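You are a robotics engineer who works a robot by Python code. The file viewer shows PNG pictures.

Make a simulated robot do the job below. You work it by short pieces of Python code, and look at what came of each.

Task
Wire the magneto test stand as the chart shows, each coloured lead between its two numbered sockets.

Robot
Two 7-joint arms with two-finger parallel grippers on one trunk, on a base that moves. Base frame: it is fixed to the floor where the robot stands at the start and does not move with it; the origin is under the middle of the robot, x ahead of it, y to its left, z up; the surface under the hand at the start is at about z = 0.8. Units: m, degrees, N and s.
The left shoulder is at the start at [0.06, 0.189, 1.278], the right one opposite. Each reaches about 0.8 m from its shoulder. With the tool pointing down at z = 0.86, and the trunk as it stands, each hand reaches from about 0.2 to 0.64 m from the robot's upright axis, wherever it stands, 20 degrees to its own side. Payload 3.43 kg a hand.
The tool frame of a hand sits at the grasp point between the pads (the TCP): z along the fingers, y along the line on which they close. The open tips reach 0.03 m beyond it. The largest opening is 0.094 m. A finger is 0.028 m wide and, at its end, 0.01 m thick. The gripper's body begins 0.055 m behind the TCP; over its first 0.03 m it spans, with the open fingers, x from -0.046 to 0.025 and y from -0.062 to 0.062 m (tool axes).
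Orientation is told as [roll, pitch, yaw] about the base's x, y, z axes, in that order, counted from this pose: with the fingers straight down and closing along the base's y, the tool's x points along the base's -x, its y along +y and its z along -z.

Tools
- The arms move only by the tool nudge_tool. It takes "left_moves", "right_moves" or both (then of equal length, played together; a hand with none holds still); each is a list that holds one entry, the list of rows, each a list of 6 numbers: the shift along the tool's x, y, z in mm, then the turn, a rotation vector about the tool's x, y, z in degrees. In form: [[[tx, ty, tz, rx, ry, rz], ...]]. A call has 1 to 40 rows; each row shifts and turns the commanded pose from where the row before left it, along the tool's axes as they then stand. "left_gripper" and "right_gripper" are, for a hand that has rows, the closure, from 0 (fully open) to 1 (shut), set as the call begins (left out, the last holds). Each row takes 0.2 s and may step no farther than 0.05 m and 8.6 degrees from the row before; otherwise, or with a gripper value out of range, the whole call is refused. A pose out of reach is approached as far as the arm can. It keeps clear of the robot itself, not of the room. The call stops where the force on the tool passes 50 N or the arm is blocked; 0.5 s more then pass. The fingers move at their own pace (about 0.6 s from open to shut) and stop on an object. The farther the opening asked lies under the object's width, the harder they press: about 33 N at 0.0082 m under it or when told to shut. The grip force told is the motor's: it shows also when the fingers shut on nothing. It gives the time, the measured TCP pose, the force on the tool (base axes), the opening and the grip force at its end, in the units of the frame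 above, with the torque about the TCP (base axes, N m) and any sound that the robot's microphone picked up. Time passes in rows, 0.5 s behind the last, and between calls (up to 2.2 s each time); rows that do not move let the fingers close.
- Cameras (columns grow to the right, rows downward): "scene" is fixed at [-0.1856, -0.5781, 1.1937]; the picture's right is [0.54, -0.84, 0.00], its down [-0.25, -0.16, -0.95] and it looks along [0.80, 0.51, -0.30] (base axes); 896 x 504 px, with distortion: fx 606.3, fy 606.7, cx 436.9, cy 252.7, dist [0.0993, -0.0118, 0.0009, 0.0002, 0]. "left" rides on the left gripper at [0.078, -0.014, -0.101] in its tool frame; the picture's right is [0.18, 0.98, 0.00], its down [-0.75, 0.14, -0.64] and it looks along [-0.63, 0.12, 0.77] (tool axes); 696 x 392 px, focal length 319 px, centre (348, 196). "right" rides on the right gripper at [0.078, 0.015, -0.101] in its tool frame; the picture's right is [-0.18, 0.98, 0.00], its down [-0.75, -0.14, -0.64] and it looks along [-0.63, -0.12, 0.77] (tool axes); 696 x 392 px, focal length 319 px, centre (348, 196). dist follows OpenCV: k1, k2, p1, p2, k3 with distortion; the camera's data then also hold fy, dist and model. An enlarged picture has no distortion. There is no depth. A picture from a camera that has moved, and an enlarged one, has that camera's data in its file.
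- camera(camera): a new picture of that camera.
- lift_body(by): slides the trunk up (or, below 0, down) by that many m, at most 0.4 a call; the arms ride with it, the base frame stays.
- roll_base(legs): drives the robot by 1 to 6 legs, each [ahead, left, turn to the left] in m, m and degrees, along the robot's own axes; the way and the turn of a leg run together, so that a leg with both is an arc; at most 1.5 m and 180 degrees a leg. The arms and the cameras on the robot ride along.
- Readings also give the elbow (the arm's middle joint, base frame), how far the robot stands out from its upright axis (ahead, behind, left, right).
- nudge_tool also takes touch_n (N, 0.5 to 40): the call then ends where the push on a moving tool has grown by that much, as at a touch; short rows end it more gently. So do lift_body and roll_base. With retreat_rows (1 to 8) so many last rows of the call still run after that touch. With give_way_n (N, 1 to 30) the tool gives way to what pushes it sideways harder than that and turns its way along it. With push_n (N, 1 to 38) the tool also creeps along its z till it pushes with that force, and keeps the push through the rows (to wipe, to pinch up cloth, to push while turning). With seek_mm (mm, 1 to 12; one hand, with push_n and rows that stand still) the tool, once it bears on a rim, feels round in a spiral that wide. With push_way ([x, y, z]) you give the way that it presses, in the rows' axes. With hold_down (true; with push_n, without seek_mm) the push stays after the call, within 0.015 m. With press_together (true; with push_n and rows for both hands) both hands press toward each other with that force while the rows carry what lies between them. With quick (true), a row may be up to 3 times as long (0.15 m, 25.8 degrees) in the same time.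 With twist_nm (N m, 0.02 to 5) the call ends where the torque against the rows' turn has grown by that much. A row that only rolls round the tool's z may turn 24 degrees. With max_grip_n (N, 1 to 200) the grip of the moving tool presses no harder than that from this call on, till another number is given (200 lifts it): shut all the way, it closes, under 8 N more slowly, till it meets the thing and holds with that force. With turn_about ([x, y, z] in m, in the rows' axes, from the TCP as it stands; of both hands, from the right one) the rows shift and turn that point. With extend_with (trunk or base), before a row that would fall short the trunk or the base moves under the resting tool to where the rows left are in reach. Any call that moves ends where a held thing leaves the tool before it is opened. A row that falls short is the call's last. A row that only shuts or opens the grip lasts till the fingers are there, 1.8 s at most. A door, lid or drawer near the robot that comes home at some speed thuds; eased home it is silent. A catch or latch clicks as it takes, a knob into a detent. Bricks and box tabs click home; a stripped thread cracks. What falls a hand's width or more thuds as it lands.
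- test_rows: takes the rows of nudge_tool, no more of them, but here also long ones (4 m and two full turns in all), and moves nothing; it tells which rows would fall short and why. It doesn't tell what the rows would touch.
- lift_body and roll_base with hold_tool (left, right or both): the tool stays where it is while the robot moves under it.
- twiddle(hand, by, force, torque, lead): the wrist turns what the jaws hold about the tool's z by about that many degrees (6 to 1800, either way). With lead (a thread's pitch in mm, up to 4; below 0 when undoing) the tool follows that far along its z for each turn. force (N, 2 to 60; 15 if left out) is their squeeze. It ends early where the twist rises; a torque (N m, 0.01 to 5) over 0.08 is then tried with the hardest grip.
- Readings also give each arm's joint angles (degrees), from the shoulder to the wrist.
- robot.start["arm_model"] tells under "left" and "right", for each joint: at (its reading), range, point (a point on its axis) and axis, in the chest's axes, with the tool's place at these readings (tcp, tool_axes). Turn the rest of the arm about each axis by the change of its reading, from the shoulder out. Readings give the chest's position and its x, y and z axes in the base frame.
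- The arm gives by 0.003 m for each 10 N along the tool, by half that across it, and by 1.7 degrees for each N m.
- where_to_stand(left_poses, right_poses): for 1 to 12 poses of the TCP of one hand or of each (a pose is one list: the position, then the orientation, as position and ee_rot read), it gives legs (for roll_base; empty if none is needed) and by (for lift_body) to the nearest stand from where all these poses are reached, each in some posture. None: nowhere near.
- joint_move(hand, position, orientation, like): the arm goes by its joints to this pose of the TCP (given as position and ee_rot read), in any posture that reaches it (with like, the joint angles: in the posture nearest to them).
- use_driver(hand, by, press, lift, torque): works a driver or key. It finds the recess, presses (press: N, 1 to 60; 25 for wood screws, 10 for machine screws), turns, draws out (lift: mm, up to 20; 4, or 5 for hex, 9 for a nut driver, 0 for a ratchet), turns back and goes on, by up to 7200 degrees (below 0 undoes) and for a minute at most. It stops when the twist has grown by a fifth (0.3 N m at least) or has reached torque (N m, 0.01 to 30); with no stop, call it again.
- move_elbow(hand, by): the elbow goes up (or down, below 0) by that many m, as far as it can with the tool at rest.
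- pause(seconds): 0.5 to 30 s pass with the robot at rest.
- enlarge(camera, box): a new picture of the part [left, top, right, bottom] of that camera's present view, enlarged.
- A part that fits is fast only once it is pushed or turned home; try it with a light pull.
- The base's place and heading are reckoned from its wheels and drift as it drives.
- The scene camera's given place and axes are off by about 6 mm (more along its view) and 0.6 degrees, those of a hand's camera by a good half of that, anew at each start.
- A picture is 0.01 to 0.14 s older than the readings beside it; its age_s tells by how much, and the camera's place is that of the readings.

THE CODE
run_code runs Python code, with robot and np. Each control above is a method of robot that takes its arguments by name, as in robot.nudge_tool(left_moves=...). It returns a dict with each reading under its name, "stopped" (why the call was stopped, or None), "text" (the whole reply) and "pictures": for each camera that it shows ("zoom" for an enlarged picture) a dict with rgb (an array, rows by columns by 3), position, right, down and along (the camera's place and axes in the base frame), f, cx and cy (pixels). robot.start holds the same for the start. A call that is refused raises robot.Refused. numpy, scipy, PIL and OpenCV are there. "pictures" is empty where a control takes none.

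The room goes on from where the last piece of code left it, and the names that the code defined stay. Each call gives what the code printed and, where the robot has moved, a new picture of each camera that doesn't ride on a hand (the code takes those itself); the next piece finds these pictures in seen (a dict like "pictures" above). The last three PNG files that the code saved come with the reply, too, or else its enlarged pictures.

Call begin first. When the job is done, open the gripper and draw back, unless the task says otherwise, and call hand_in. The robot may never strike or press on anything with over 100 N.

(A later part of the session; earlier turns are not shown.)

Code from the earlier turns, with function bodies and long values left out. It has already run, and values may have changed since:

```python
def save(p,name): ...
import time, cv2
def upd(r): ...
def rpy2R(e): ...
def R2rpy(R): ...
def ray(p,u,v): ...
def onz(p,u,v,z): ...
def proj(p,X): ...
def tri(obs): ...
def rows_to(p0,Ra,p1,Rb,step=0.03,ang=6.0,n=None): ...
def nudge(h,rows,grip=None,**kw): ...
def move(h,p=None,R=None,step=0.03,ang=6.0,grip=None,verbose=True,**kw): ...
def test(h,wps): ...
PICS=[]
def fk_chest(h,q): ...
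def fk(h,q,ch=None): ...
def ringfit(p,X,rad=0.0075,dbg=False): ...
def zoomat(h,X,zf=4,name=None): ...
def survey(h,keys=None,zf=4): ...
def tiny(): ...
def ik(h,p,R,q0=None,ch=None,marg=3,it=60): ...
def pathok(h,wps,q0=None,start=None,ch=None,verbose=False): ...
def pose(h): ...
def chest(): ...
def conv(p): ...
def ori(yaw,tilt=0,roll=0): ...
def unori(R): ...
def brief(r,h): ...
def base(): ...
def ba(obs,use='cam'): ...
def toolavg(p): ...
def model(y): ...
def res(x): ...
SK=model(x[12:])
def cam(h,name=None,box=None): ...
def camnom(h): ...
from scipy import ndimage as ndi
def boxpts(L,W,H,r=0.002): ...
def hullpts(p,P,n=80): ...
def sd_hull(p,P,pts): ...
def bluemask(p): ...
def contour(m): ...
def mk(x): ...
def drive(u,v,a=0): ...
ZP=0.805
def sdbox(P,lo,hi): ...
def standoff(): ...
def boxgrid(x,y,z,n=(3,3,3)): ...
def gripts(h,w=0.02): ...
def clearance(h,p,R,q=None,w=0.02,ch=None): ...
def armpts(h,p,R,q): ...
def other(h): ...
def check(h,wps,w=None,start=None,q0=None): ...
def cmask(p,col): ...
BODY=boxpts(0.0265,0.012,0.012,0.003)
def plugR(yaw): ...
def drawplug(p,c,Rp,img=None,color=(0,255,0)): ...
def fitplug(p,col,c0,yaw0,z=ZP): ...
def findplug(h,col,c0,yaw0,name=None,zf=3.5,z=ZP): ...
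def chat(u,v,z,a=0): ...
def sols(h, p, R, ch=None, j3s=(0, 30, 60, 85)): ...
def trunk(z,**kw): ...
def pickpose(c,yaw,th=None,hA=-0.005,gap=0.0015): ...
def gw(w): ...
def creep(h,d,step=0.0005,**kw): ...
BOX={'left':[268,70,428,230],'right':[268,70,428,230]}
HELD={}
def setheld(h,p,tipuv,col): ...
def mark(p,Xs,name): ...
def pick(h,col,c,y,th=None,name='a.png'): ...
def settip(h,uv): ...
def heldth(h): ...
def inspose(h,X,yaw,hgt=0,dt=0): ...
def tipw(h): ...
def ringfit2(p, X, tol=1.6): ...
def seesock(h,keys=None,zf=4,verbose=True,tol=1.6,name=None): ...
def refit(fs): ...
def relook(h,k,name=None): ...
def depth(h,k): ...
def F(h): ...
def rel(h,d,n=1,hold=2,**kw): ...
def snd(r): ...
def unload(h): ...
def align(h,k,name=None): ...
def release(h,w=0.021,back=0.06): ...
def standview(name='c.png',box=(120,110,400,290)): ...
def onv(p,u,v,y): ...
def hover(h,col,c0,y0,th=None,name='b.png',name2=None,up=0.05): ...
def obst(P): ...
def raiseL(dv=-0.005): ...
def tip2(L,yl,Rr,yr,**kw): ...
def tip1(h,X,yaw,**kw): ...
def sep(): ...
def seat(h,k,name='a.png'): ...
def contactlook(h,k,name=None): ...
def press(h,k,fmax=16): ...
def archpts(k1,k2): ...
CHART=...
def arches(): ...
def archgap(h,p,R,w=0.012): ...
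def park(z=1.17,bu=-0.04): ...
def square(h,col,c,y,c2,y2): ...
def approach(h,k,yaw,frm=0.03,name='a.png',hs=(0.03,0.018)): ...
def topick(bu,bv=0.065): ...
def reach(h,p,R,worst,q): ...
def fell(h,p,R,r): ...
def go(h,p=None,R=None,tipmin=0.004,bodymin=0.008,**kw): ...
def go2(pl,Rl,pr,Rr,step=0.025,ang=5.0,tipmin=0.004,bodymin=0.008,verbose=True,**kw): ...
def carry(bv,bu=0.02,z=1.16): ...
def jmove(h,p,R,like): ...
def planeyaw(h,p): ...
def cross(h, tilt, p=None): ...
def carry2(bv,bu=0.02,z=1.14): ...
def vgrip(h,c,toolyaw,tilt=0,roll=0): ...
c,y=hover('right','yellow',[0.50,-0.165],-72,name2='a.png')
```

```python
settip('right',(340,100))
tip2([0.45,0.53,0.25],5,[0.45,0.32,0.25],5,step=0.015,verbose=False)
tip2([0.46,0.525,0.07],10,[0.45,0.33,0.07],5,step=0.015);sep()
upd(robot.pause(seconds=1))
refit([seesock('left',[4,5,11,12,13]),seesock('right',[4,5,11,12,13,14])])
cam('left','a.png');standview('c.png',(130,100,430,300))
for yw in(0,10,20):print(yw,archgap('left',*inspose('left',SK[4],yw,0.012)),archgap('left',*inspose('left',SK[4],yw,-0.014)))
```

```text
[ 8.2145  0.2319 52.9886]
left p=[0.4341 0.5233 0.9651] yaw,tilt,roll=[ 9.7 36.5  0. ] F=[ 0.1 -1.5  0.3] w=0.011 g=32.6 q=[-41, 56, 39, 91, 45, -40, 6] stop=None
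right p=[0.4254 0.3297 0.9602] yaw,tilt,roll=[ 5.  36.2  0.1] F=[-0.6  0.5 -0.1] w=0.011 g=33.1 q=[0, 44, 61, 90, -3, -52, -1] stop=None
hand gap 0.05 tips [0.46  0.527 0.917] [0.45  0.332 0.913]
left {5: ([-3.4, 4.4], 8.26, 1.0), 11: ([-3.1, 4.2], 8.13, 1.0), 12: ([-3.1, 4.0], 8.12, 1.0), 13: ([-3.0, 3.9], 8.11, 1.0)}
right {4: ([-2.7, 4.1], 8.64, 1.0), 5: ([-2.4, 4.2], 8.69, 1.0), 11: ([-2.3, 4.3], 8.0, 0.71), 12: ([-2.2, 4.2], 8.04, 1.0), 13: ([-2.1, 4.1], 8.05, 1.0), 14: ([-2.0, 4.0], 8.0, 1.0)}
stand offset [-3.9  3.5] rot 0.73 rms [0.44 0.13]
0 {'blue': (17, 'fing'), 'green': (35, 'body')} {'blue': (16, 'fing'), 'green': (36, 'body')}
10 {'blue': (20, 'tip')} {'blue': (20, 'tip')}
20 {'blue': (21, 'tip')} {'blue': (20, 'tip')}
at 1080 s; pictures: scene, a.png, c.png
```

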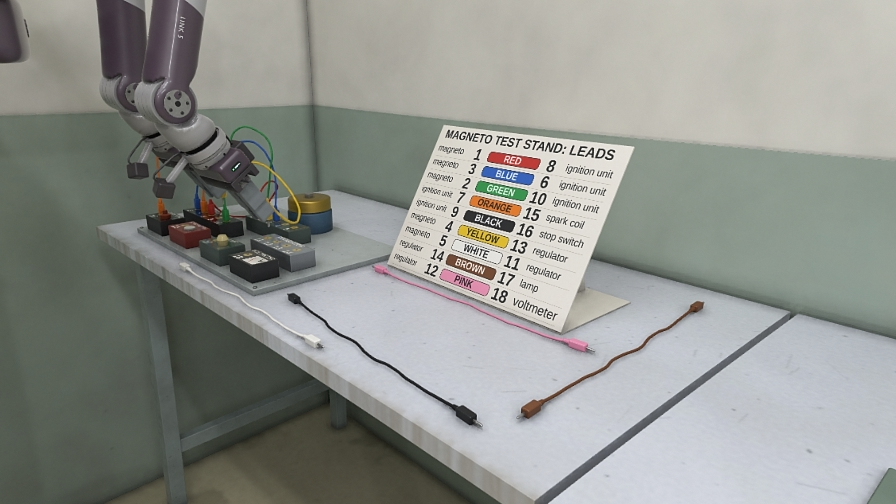

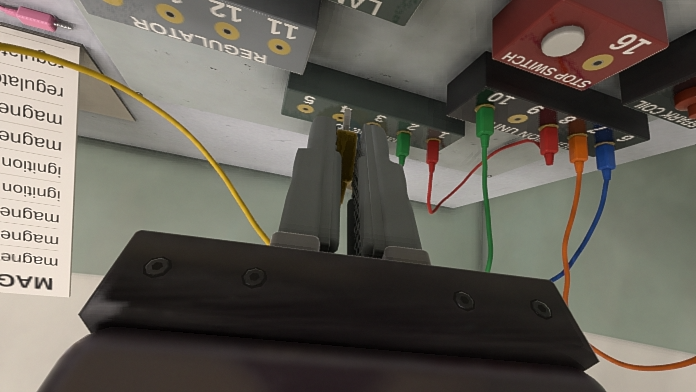

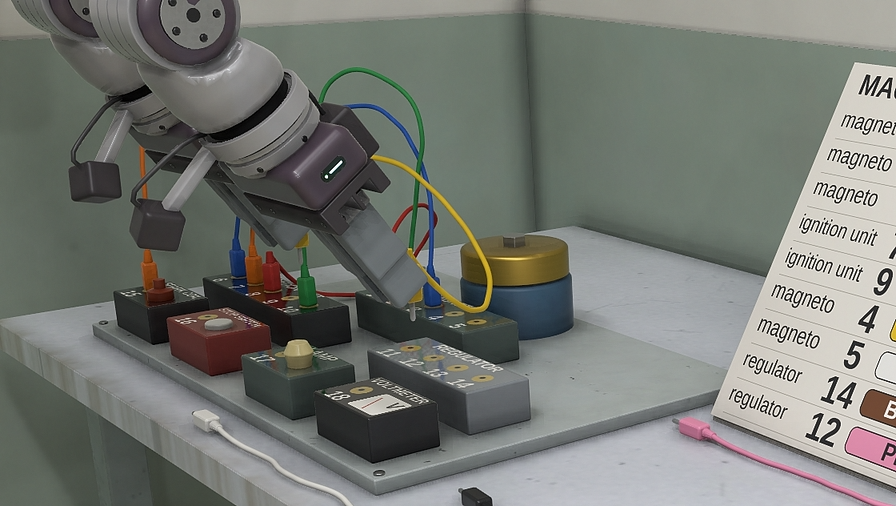

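```python
tip2([0.56,0.548,0.035],10,[0.53,0.35,0.06],5,step=0.012,verbose=False);sep()
approach('left',4,10,frm=0,hs=(0,0.016),name='b.png')
ok=seat('left',4)
standview('c.png',(130,100,430,300))
```

```text
hand gap 0.057 tips [0.561 0.548 0.88 ] [0.529 0.35  0.907]
left p=[0.5813 0.5538 0.9002] yaw,tilt,roll=[ 9.8 36.  -0.1] F=[-0.4 -0.5  0. ] w=0.011 g=33.3 q=[-24, 80, 20, 65, 49, -25, -19] stop=None
left 4 socket-tip mm [-2.21  1.   -6.96] ring r 8.27 1.0 vs map [-1.01 -0.24]
left 4 socket-tip mm [-0.42  0.28 -3.9 ] ring r 8.26 1.0 vs map [-1.47 -0.56]
-2.4:(0,-0,-0) -1.1:(1,0,0) 0.5:(-0,-0,1) 0.5:(0,1,-0) 0.9:(0,-0,2) 0.8:(2,-0,2) 1.0:(2,1,5) [rim [3.1 1. ]] 1.9:(-0,0,0) 1.2:(-2,-1,1) 2.7:(-0,-1,0) 3.5:(1,-2,1) 3.4:(-1,-0,4) 6.9:(-1,-0,3) 7.4:(-2,-0,3) 7.5:(0,-1,3) 7.3:(-1,0,5) 7.3:(-1,-1,6) 10.5:(-0,-0,8) 10.9:(-1,-0,9) 12.7:(-1,0,8) 13.0:(-2,0,8) 12.1:(-1,-0,8)['heard: snap'] 14.9:(-1,-0,8) 14.9:(-1,-1,10) 14.9:(-2,1,12) 14.9:(-3,2,14) 15.0:(-5,1,18)
left 4 seated snap True tip-map [ -0.2  -0.3 -15. ]
unloaded [ 0.2 -2.2  2.5]
at 1112 s; pictures: scene, b.png, a.png, c.png
```

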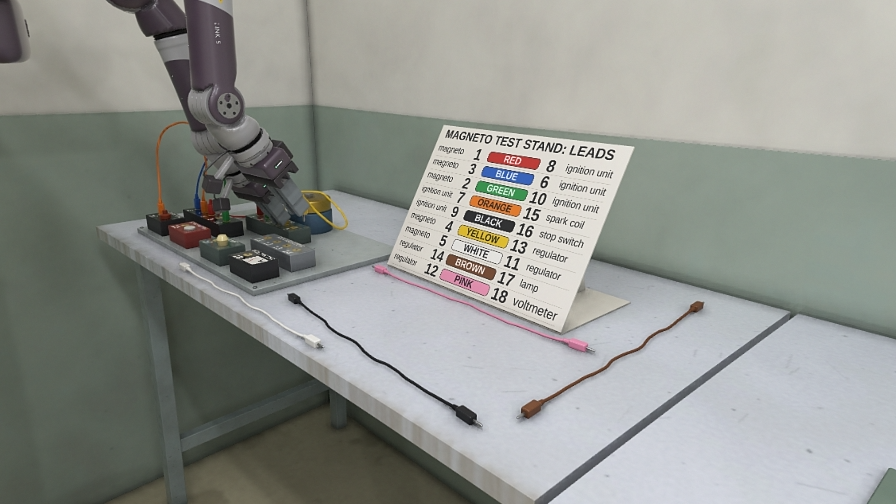

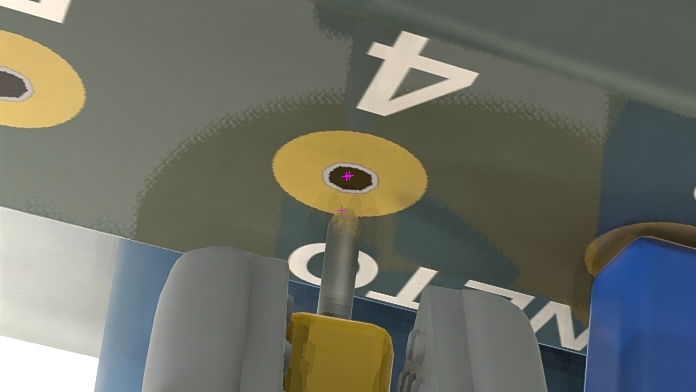

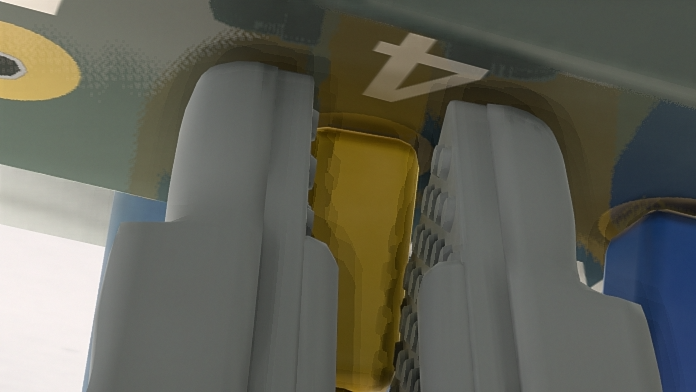

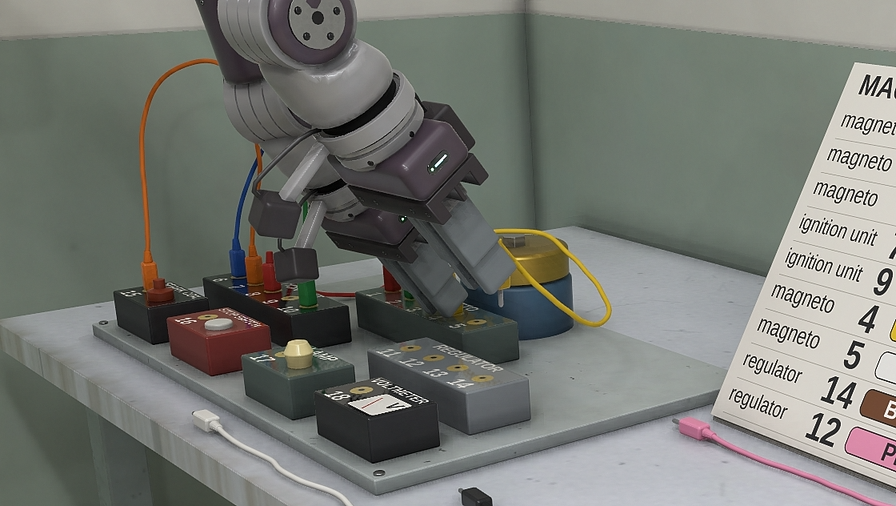

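```python
release('left',w=0.019,back=0.06)
p_,R_=pose('left');go('left',p_+[-0.08,-0.005,0.04],step=0.015,verbose=False)
go('left',[0.42,0.56,1.05],ori(0,36),verbose=False);go('left',[0.42,0.66,1.15],ori(0,36))
approach('right',13,0,frm=0,hs=(0,0.025),name='b.png')
if seat('right',13):
    release('right',w=0.021,back=0.06)
    p_,R_=pose('right');go('right',p_+[-0.05,-0.01,0.05],step=0.015,verbose=False)
standview('c.png',(130,100,430,300))
```

```text
left p=[0.5782 0.5554 0.88  ] yaw,tilt,roll=[10.1 36.5 -0.1] F=[ 0.8 -0.5  0.1] w=0.019 g=0.1 q=[-24, 85, 20, 61, 49, -26, -18] stop=None
left p=[0.5433 0.5486 0.9273] yaw,tilt,roll=[10.1 36.5 -0.1] F=[0.2 0.3 1. ] w=0.019 g=0.0 q=[-27, 70, 28, 73, 44, -30, -10] stop=None []
left p=[0.4223 0.6599 1.1511] yaw,tilt,roll=[ 0.  35.6  0.3] F=[-1.5  0.   0.3] w=0.019 g=0.0 q=[-10, 11, 40, 128, 10, -34, -1] stop=None
right p=[0.5016 0.4142 0.9011] yaw,tilt,roll=[-0.1 36.2  0.2] F=[-0.7 -1.1 -0.1] w=0.011 g=32.7 q=[-18, 64, 49, 69, 18, -37, 1] stop=None
right 13 socket-tip mm [-0.15  1.49 -8.15] ring r 8.11 1.0 vs map [0.34 0.44]
right 13 socket-tip mm [-0.47 -0.17 -3.47] ring r 8.08 0.9583333333333334 vs map [-0.26 -0.27]
-2.4:(-0,0,1) -0.0:(0,0,-1) -0.3:(-1,0,-1) 0.5:(-1,-0,1) 0.8:(-0,1,-0) 1.9:(-0,1,-1) 2.8:(-3,-0,0) 3.1:(-2,0,2) 4.5:(0,-0,2) 6.2:(1,-1,2) 6.6:(1,-2,2) 7.2:(1,-2,4) 8.7:(-0,1,6) 9.2:(-0,-0,7) 10.1:(-2,0,10) 10.5:(-2,-0,10) 11.3:(1,0,7) 13.4:(1,0,8)['heard: snap'] 13.9:(1,-1,8) 14.1:(0,-1,9) 14.1:(0,1,10) 14.2:(0,0,12) 14.1:(-0,-1,16) 14.1:(-3,2,18)
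right 13 seated snap True tip-map [  0.9   1.  -14.1]
unloaded [1.6 3.5 0.5]
right p=[0.5011 0.4136 0.8791] yaw,tilt,roll=[ 0.1 36.2  0.4] F=[ 0.3  0.3 -0.1] w=0.0211 g=0.1 q=[-18, 69, 48, 65, 18, -37, 1] stop=None
right p=[0.4661 0.4148 0.9271] yaw,tilt,roll=[ 0.1 36.2  0.4] F=[-0.9  0.4  0.5] w=0.0211 g=0.1 q=[-20, 55, 54, 78, 18, -43, 4] stop=None []
at 1156 s; pictures: scene, b.png, a.png, c.png
```

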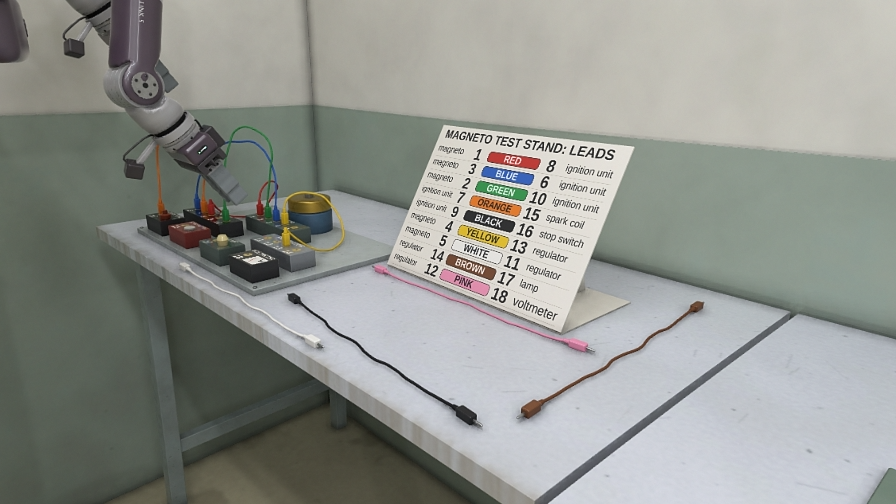

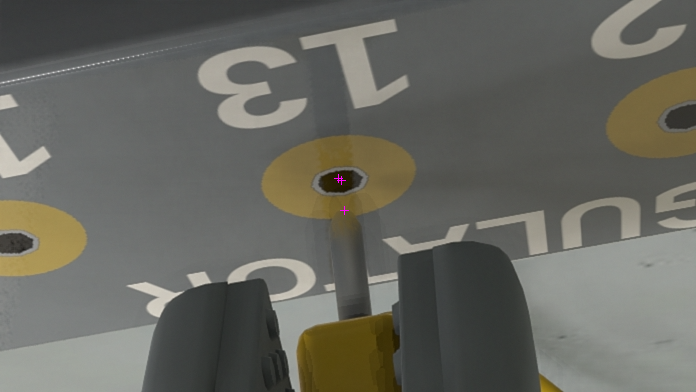

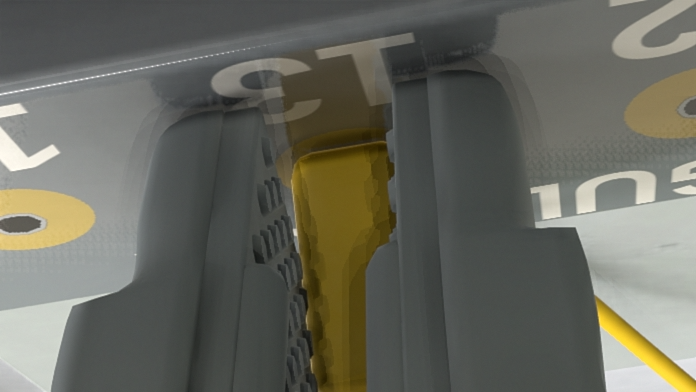

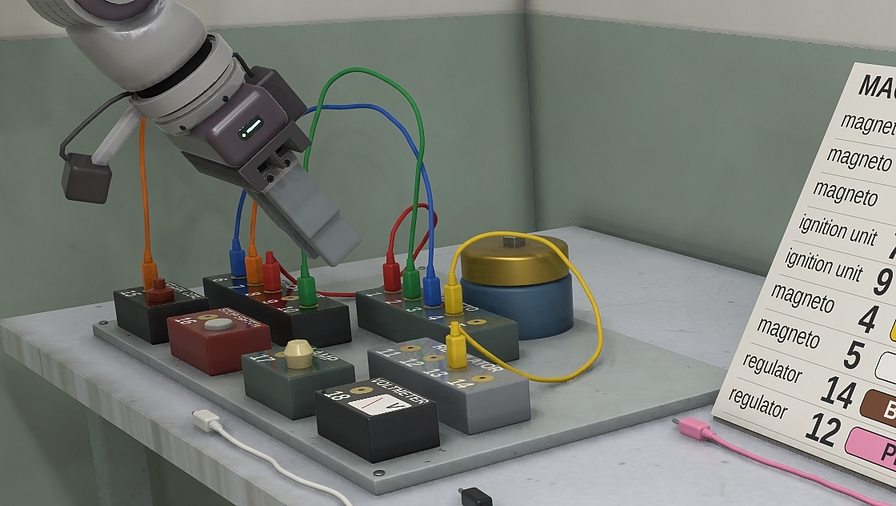

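```python
del CHART['yellow']
_pp=pickpose
def pickpose(c,yaw,th=None,hA=-0.005,gap=0.0022): return _pp(c,yaw,th,hA,gap)
topick(0.15)
c,y=hover('left','black',[0.445,0.255],84,name2='a.png')
```

```text
base [-0.0387  0.5026  1.    ] None
left p=[0.2729 0.7003 1.1698] yaw,tilt,roll=[-0.3  0.4  0.4] F=[ 0.2 -0.  -0.5] w=0.019 g=0.0 q=[1, 13, 24, 130, -2, 12, 0] stop=None
right p=[0.2716 0.3025 1.1689] yaw,tilt,roll=[ 0.  -0.1  0. ] F=[0.5 0.5 0.1] w=0.0211 g=0.1 q=[4, 4, 34, 124, 0, 17, -4] stop=None
base [ 0.1136  0.0656 -0.6   ] None
left p=[0.4143 0.2694 1.1277] yaw,tilt,roll=[ 0.  -0.1  0. ] F=[-0.1 -0.1  0.8] w=0.019 g=0.0 q=[5, 17, 29, 130, 0, 4, -4] stop=None
right p=[ 0.404  -0.1714  1.1311] yaw,tilt,roll=[-0.1  0.2 -0.1] F=[-0.3  1.   0.2] w=0.0211 g=0.1 q=[10, 9, 40, 124, 0, 7, -10] stop=None
chest z 1.2108 None
base [ 0.1487  0.0654 -0.5   ] None
left p=[0.4428 0.2338 0.8772] yaw,tilt,roll=[-96.2 -54.1  -0.2] F=[-0.3 -0.4  0.5] w=0.0357 g=0.1 q=[-40, 49, 44, 94, -60, 50, 7] stop=None
black plug c=[0.4461 0.2491 0.805 ] yaw=88.3 rms=0.39mm n=31mm
at 1181 s; pictures: scene, a.png, b.png
```

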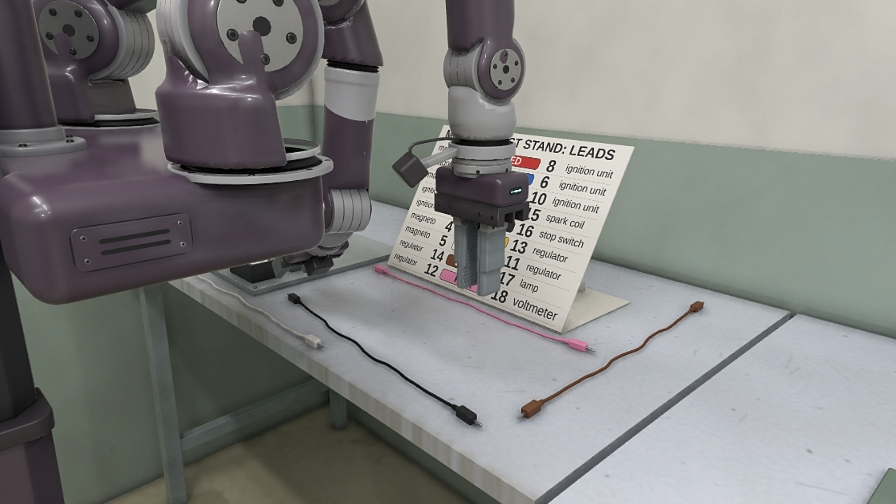

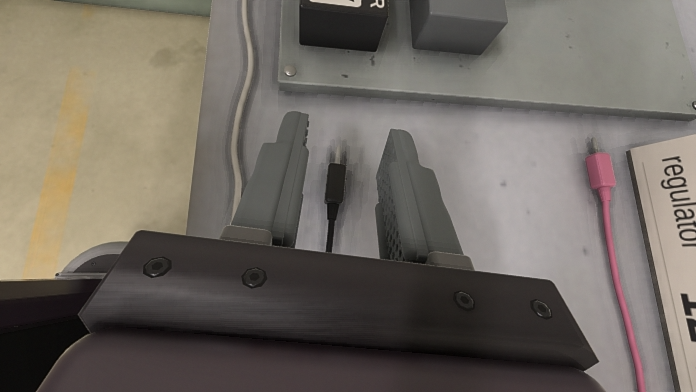

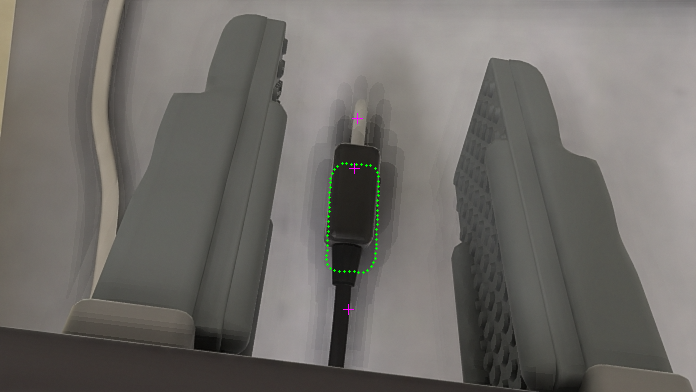

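```python
from scipy.optimize import minimize
_fitplug=fitplug
def edgefit(p,col,c0,yaw0,z=ZP,rng=0.009):
    px=p['f']/np.dot(np.array([c0[0],c0[1],z])-p['position'],p['along'])/1000
    im=np.log(p['rgb'].astype(np.float32)+8);G=im.mean(2);sg=1 if col=='black' else -1
    if col=='white':G=G+3*(im[...,0]-im[...,2])
    def score(x,Gs,d):
        hp=hullpts(p,BODY@plugR(x[2]).T+[x[0]/1000,x[1]/1000,z],72);t=np.roll(hp,-1,0)-np.roll(hp,1,0);n=np.c_[t[:,1],-t[:,0]];n/=np.linalg.norm(n,axis=1)[:,None]
        n*=np.sign(((hp-hp.mean(0))*n).sum(1))[:,None];f=lambda q:ndi.map_coordinates(Gs,q.T[::-1],order=1,mode='nearest')
        return -np.mean(np.clip(sg*(f(hp+n*d)-f(hp-n*d)),-0.5,0.5))
    G1=cv2.GaussianBlur(G,(0,0),0.6*px);a=plugR(yaw0)
    cand=[np.r_[(np.array([c0[0],c0[1],0])*1000+a[:,0]*s+a[:,1]*l)[:2],yaw0+dy] for s in np.arange(-rng*1000,rng*1000+.1,1.5) for l in np.arange(-rng*700,rng*700+.1,1.4) for dy in(-8,0,8)]
    x=min(cand,key=lambda x:score(x,G1,1.0*px))
    for Gs,d in((G1,1.0*px),(cv2.GaussianBlur(G,(0,0),0.2*px),0.4*px)):
        s=minimize(score,x,args=(Gs,d),method='Nelder-Mead',options=dict(initial_simplex=np.r_[[x],x+np.diag([0.7,0.7,3])],xatol=0.03,fatol=1e-4));x=s.x
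    c=np.array([x[0]/1000,x[1]/1000,z]);print(f'{col} plug c={np.round(c,4)} yaw={x[2]:.1f} score={-s.fun:.2f}');return c,x[2]
def fitplug(p,col,c0,yaw0,z=ZP): return edgefit(p,col,c0,yaw0,z) if col in('black','white') else _fitplug(p,col,c0,yaw0,z)
c,y=findplug('left','black',[0.445,0.255],85,'b.png',zf=2.5)
```

```text
black plug c=[0.4458 0.2543 0.805 ] yaw=84.3 score=0.30
at 1181 s; pictures: b.png
```

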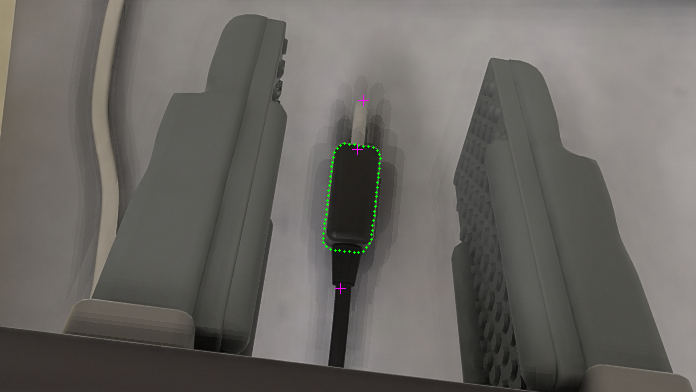

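```python
g0=pick('left','black',c,y)
raiseL()
c,y=hover('right','black',[0.404,-0.18],-92,name2='c.png')
```

```text
black plug c=[0.4466 0.2533 0.805 ] yaw=92.2 score=0.18
left p=[0.448  0.2336 0.829 ] yaw,tilt,roll=[-87.9 -54.    0.2] F=[ 0.3 -0.3 -0.4] w=0.0357 g=0.0 q=[-37, 61, 40, 83, -54, 51, 4] stop=stopped in row 12 (left hand): the force on the tool changed by as much as was asked; the commanded pose now lies on the row's line, as far along as the tool got
corner z 0.8000406342273357
left p=[0.4489 0.2333 0.8296] yaw,tilt,roll=[-87.9 -54.    0.2] F=[ 0.1 -0.9 -0.4] w=0.0357 g=0.1 q=[-37, 61, 40, 83, -54, 51, 4] stop=None
left p=[0.449  0.2334 0.83  ] yaw,tilt,roll=[-88.  -53.8   0.2] F=[-0.2  0.1 -0.6] w=0.0107 g=32.8 q=[-37, 61, 40, 83, -54, 51, 4] stop=None
tip [ 7.9837  0.     53.046 ] uv [349.4537  97.9349]
left p=[0.4491 0.228  0.9092] yaw,tilt,roll=[-74.7  -0.5   0. ] F=[ 0.3 -0.3  0.5] w=0.0106 g=33.0 q=[-6, 16, 54, 110, -73, 0, 4] stop=None
right p=[ 0.405  -0.1595  0.8795] yaw,tilt,roll=[ 88.  -53.9   0. ] F=[-0.3 -0.1 -0.1] w=0.0358 g=0.0 q=[-34, 39, 60, 89, -61, 49, 10] stop=None
black plug c=[ 0.4111 -0.1846  0.805 ] yaw=-98.0 score=0.36
at 1197 s; pictures: scene, a.png, c.png, b.png
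```

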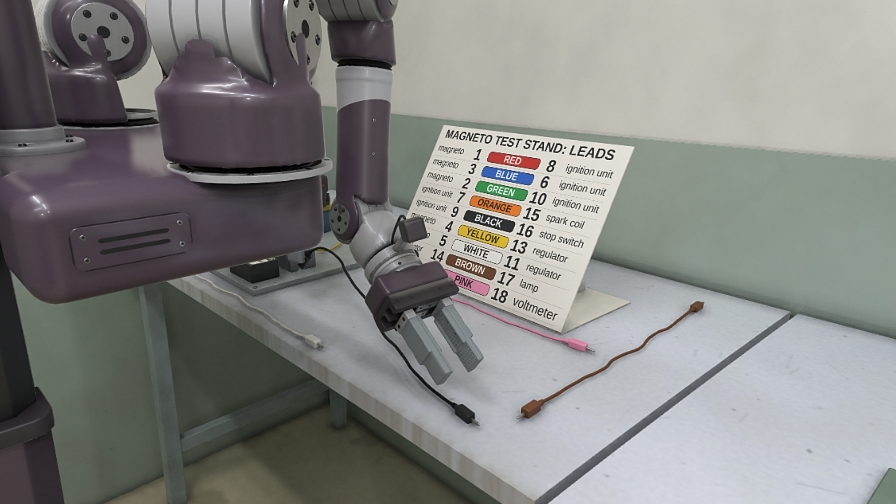

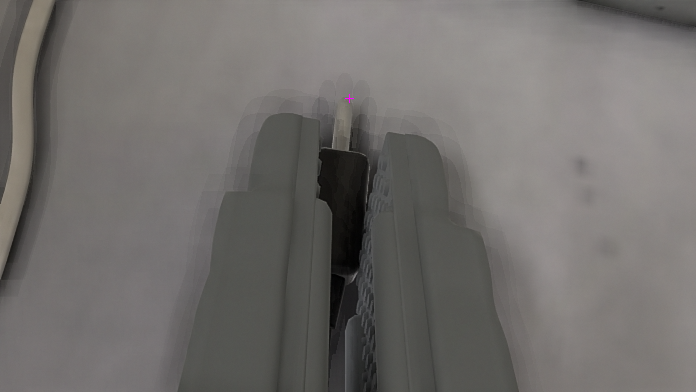

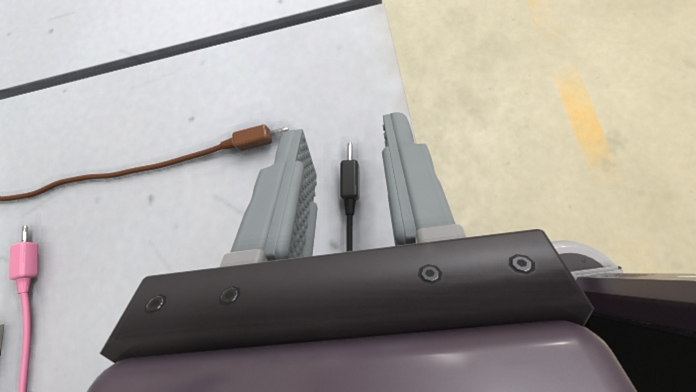

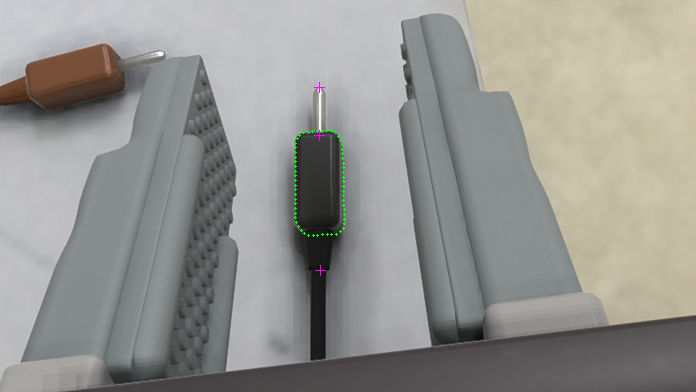

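```python
settip('left',(344,100))
def pick(h,col,c,y,th=None,name='a.png'):
    P,R=pickpose(c,y,th)
    go(h,P+[0,0,0.025],R,step=0.015,verbose=False);upd(robot.pause(seconds=0.5))
    c2,y2=findplug(h,col,c,y,None,zf=4);pf=PICS[-1]
    if np.linalg.norm(c2-c)<0.003 and abs(y2-y)<3.5:c,y=c2,y2;off=pose(h)[0]-pf['tool'][0]
    else:print('keeping the first fit');off=0
    P,R=pickpose(c,y,th);P=P+off
    go(h,P+[0,0,0.003],R,step=0.01,tipmin=0,verbose=False)
    r=creep(h,[0,0,-0.007],0.0004,touch_n=3.5)
    p_,R_=pose(h);print('corner z',(p_+R_@[-0.014,0,0.03])[2])
    rel(h,[0,0,0.0011])
    r=nudge(h,[[0]*6]*1,grip=1.0,max_grip_n=60);r=upd(robot.pause(seconds=0.5));print(brief(r,h))
    g=cam(h,box=BOX[h]);t,R=g['tool'];X=c+plugR(y)[:,0]*0.027
    tip=R.T@(X-t);tip[1]=0;a=R[:,2]*[1,1,0];a=R.T@(a/np.linalg.norm(a))
    HELD[h]=dict(tip=tip,a=a,col=col,ref=g['id'],uv=proj(g,t+R@tip));print('tip',tip*1000,'uv',HELD[h]['uv'])
    mark(g,[t+R@tip],name);return g
g0=pick('right','black',c,y)
carry(0.63,bu=0.01)
standview('b.png',(40,0,400,290))
```

```text
[ 7.5745 -1.0867 52.4864]
black plug c=[ 0.4114 -0.1834  0.805 ] yaw=-101.4 score=0.34
right p=[ 0.4166 -0.1628  0.8286] yaw,tilt,roll=[ 78.9 -53.9   0.1] F=[-0.6  0.  -0.3] w=0.0358 g=0.1 q=[-28, 53, 56, 78, -55, 50, 6] stop=stopped in row 13 (right hand): the force on the tool changed by as much as was asked; the commanded pose now lies on the row's line, as far along as the tool got
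corner z 0.7996122778267415
right p=[ 0.4161 -0.163   0.831 ] yaw,tilt,roll=[ 78.9 -54.2  -0.3] F=[-0.3 -0.6  0.2] w=0.0107 g=32.9 q=[-28, 53, 56, 78, -55, 50, 7] stop=None
tip [ 7.5647  0.     53.8746] uv [339.5557 101.1593]
base [ 0.0089  0.063  -0.4   ] None
chest z 1.3572 None
left p=[0.4276 0.1844 1.0522] yaw,tilt,roll=[-10.5  35.9   0.2] F=[-0.3  0.7  0.3] w=0.0106 g=32.5 q=[-11, 35, 35, 120, 1, -45, 0] stop=None
right p=[ 0.4284 -0.0597  1.0501] yaw,tilt,roll=[10.6 36.2 -0.2] F=[-0.8 -0.1 -0.2] w=0.0106 g=33.0 q=[-11, 44, 21, 127, 0, -48, 0] stop=None
left p=[0.4267 0.1865 1.1586] yaw,tilt,roll=[-10.6  36.4  -0.1] F=[ 0.1 -0.5  0.9] w=0.0106 g=33.3 q=[-10, 16, 27, 131, 0, -31, 0] stop=None
right p=[ 0.4284 -0.0583  1.1612] yaw,tilt,roll=[10.1 35.7  0.2] F=[-0.  -0.6 -0.3] w=0.0106 g=32.6 q=[-11, 25, 13, 137, 0, -31, 0] stop=None
base [0.0084 0.6287 0.    ] None
at 1226 s; pictures: scene, a.png, b.png
```

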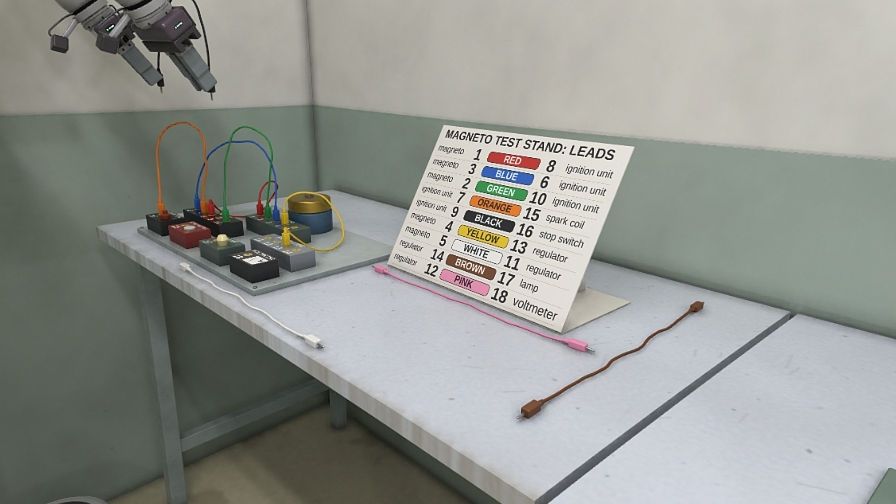

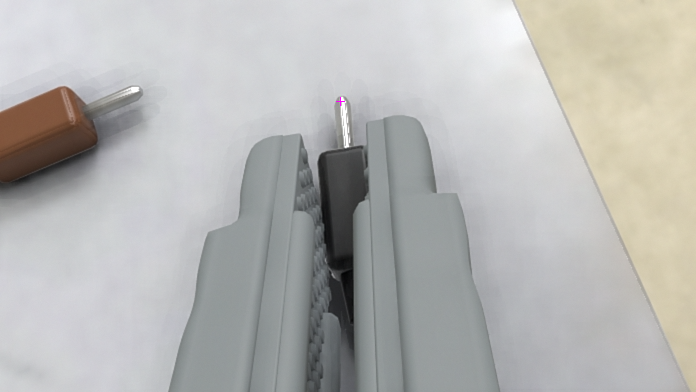

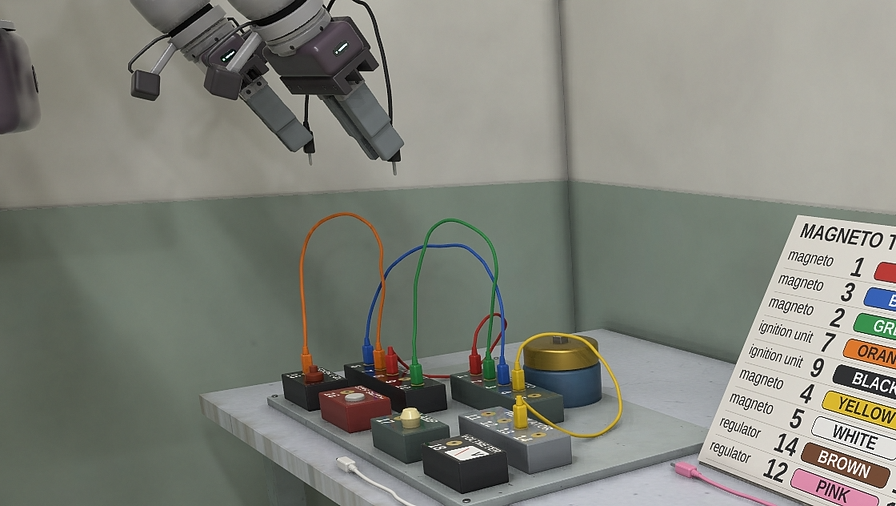

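```python
settip('right',(341,96))
tip2([0.43,0.70,0.25],0,[0.44,0.51,0.25],5,step=0.015,verbose=False)
tip2([0.42,0.695,0.06],3,[0.45,0.51,0.07],8,step=0.015);sep()
upd(robot.pause(seconds=1))
refit([seesock('left',[9,16,5,11]),seesock('right',[5,9,11,12])])
cam('left','a.png');standview('c.png',(100,70,400,290))
for yw in(0,5,10):print(yw,archgap('left',*inspose('left',SK[9],yw,0.012)),archgap('left',*inspose('left',SK[9],yw,-0.014)))
```

```text
[ 8.24    0.4372 54.8108]
left p=[0.3969 0.6942 0.9514] yaw,tilt,roll=[ 3.1 36.3 -0.1] F=[-0.4 -0.6 -0.5] w=0.0106 g=33.3 q=[-32, 59, 38, 101, 26, -52, 13] stop=None
right p=[0.4243 0.5067 0.965 ] yaw,tilt,roll=[ 8.  35.8 -0.2] F=[0.1 0.8 0. ] w=0.0106 g=33.2 q=[-12, 62, 28, 110, 3, -56, 2] stop=None
hand gap 0.054 tips [0.422 0.694 0.905] [0.449 0.51  0.916]
left {5: ([0.2, -0.3], 8.27, 1.0), 9: ([-0.3, -0.5], 8.48, 0.96), 11: ([0.5, -0.7], 8.01, 1.0), 12: ([0.8, -0.6], 7.95, 0.71), 16: ([-0.3, -1.2], 8.02, 1.0)}
right {9: ([-0.6, 0.2], 8.41, 1.0), 11: ([0.5, 0.1], 8.03, 1.0), 12: ([0.6, -0.0], 8.02, 1.0)}
stand offset [-4.9  2.9] rot 0.95 rms [0.13 0.38]
0 {'green': (18, 'fing'), 'orange': (34, 'body')} {'green': (17, 'fing'), 'orange': (35, 'body')}
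5 {'green': (16, 'fing')} {'green': (16, 'fing')}
10 {'green': (14, 'fing')} {'green': (14, 'fing')}
at 1233 s; pictures: scene, a.png, c.png
```

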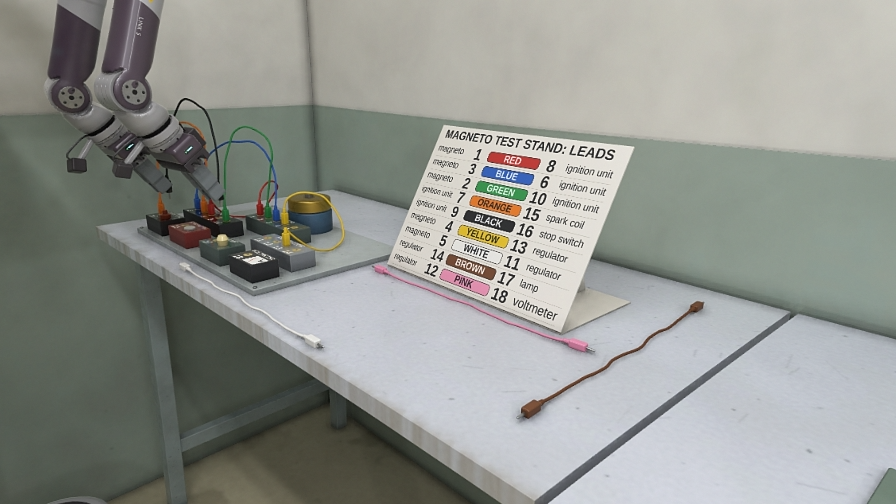

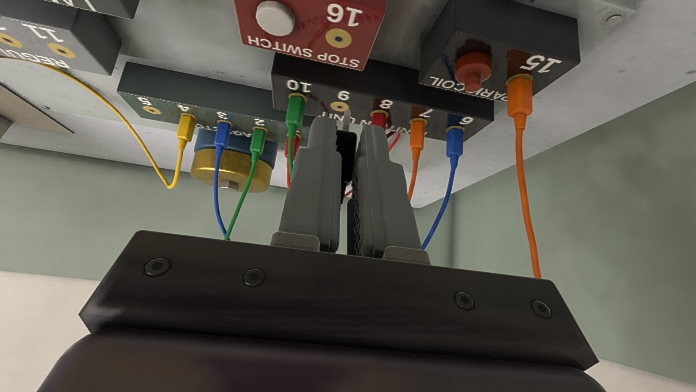

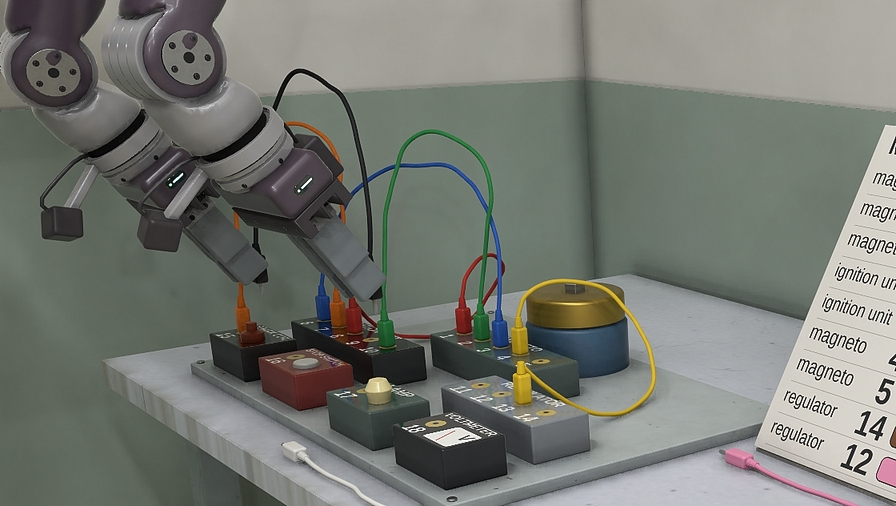

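```python
approach('left',9,3,frm=0.035,hs=(0.028,0.015),name='b.png');sep()
ok=seat('left',9)
standview('c.png',(100,70,400,290))
```

```text
left p=[0.4984 0.7011 0.9014] yaw,tilt,roll=[ 3.  36.1 -0.1] F=[0.9 0.4 0.2] w=0.0106 g=33.0 q=[-22, 73, 28, 81, 24, -38, 1] stop=None
left 9 socket-tip mm [ 2.11  0.63 -9.43] ring r 8.31 1.0 vs map [1.53 0.39]
ring not found; tip [0.5243 0.7019 0.8495]
hand gap 0.078 tips [0.524 0.702 0.847] [0.449 0.511 0.916]
-2.0:(0,-0,-1) -1.0:(-1,-0,-1) 1.0:(-1,-1,-1) 0.9:(0,-2,-1) 1.4:(-1,-1,2) 1.6:(-1,-2,2) 2.4:(-1,-0,3) 4.4:(1,-1,2) 5.8:(1,-1,2) 5.9:(-0,0,2) 5.6:(-1,-1,5) 6.7:(-2,1,7) 6.8:(-2,1,7) 8.3:(-0,1,9) 11.4:(-2,-0,8) 11.6:(0,2,7) 11.2:(-2,-0,7)['heard: snap'] 11.7:(0,1,8) 11.6:(-0,2,12) 11.7:(-1,0,14) 11.6:(-3,-0,17)
left 9 seated snap True tip-map [ -1.    0.2 -11.6]
unloaded [1.3 0.8 1. ]
at 1258 s; pictures: scene, b.png, a.png, c.png
```

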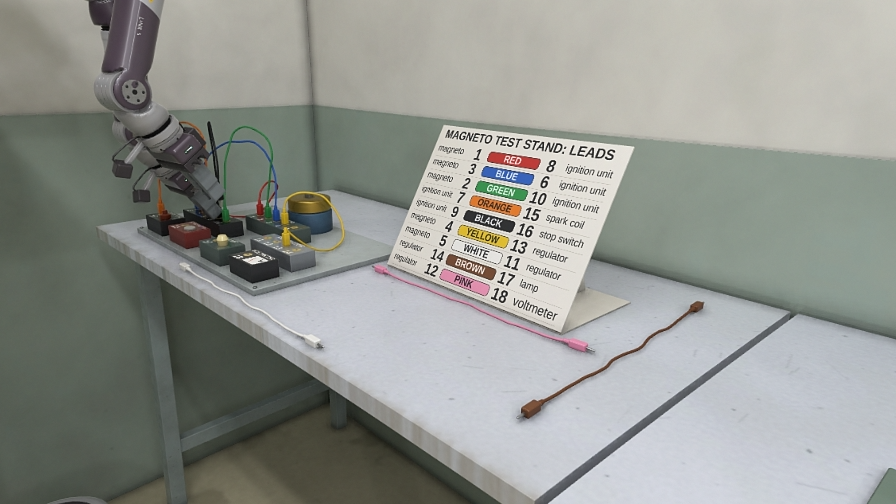

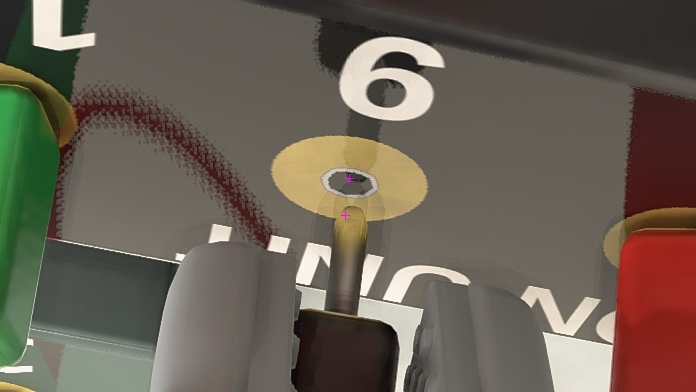

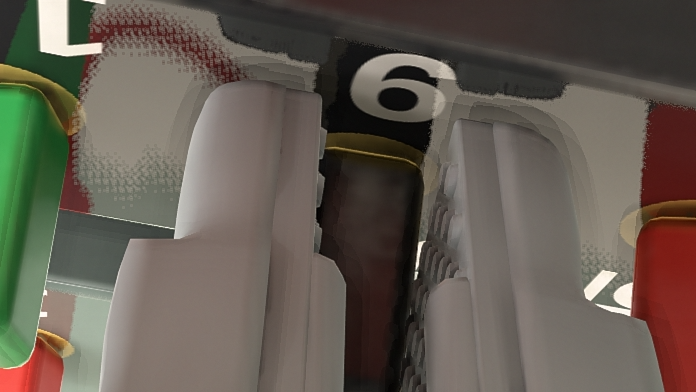

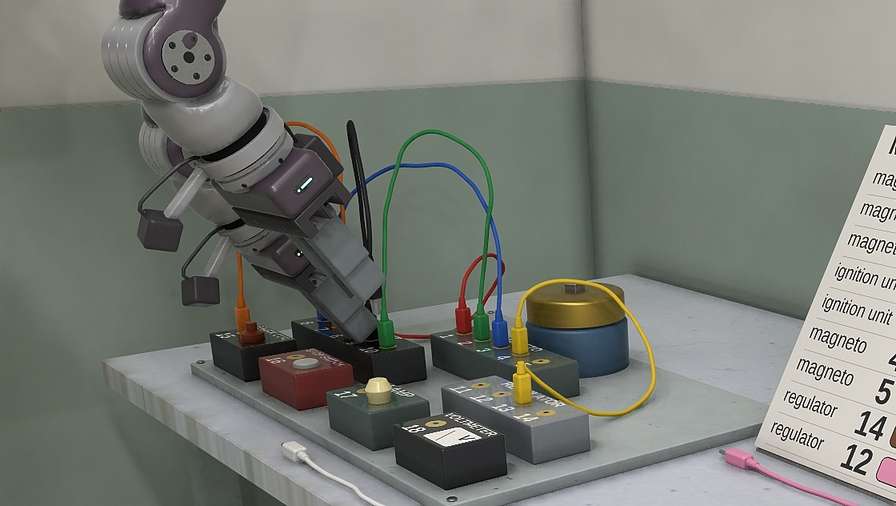

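```python
release('left',w=0.018,back=0.06)
p_,R_=pose('left');go('left',p_+[-0.06,0.005,0.04],step=0.015,verbose=False)
go('left',[0.39,0.73,1.13],ori(-5,36),verbose=False);go('left',[0.40,0.88,1.16],ori(0,36))
tip1('right',[0.41,0.66,0.06],0,step=0.012)
tip1('right',[0.415,0.687,0.04],-5,step=0.012);upd(robot.pause(seconds=0.5))
f=seesock('right',[16],zf=3,name='b.png');p=PICS[-1]
cam('right','a.png');standview('c.png',(100,70,400,290))
```

```text
left p=[0.4964 0.7019 0.8805] yaw,tilt,roll=[ 3.2 36.2  0. ] F=[-0.   0.1  0. ] w=0.0177 g=0.1 q=[-22, 78, 27, 77, 24, -38, 1] stop=None
left p=[0.4614 0.701  0.9291] yaw,tilt,roll=[ 3.2 36.2  0. ] F=[ 0.1 -0.1  0.2] w=0.0177 g=0.1 q=[-25, 65, 33, 90, 24, -43, 5] stop=None []
left p=[0.3985 0.8825 1.1616] yaw,tilt,roll=[-0.1 36.   0.2] F=[ 0.3 -0.4 -0.1] w=0.0177 g=0.1 q=[18, 16, 31, 134, -17, -37, 0] stop=None
right p=[0.3875 0.658  0.9558] yaw,tilt,roll=[-0.1 35.6  0.2] F=[ 0.4  0.7 -0.1] w=0.0106 g=33.4 q=[-48, 66, 23, 101, 39, -43, 11] stop=None
right p=[0.388  0.6905 0.9324] yaw,tilt,roll=[-4.7 36.  -0.1] F=[ 0.1 -0.2  1.3] w=0.0106 g=33.1 q=[-53, 73, 18, 93, 53, -38, 6] stop=None
right {16: ([-0.3, 0.7], 8.0, 1.0)}
at 1274 s; pictures: scene, b.png, a.png, c.png
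```

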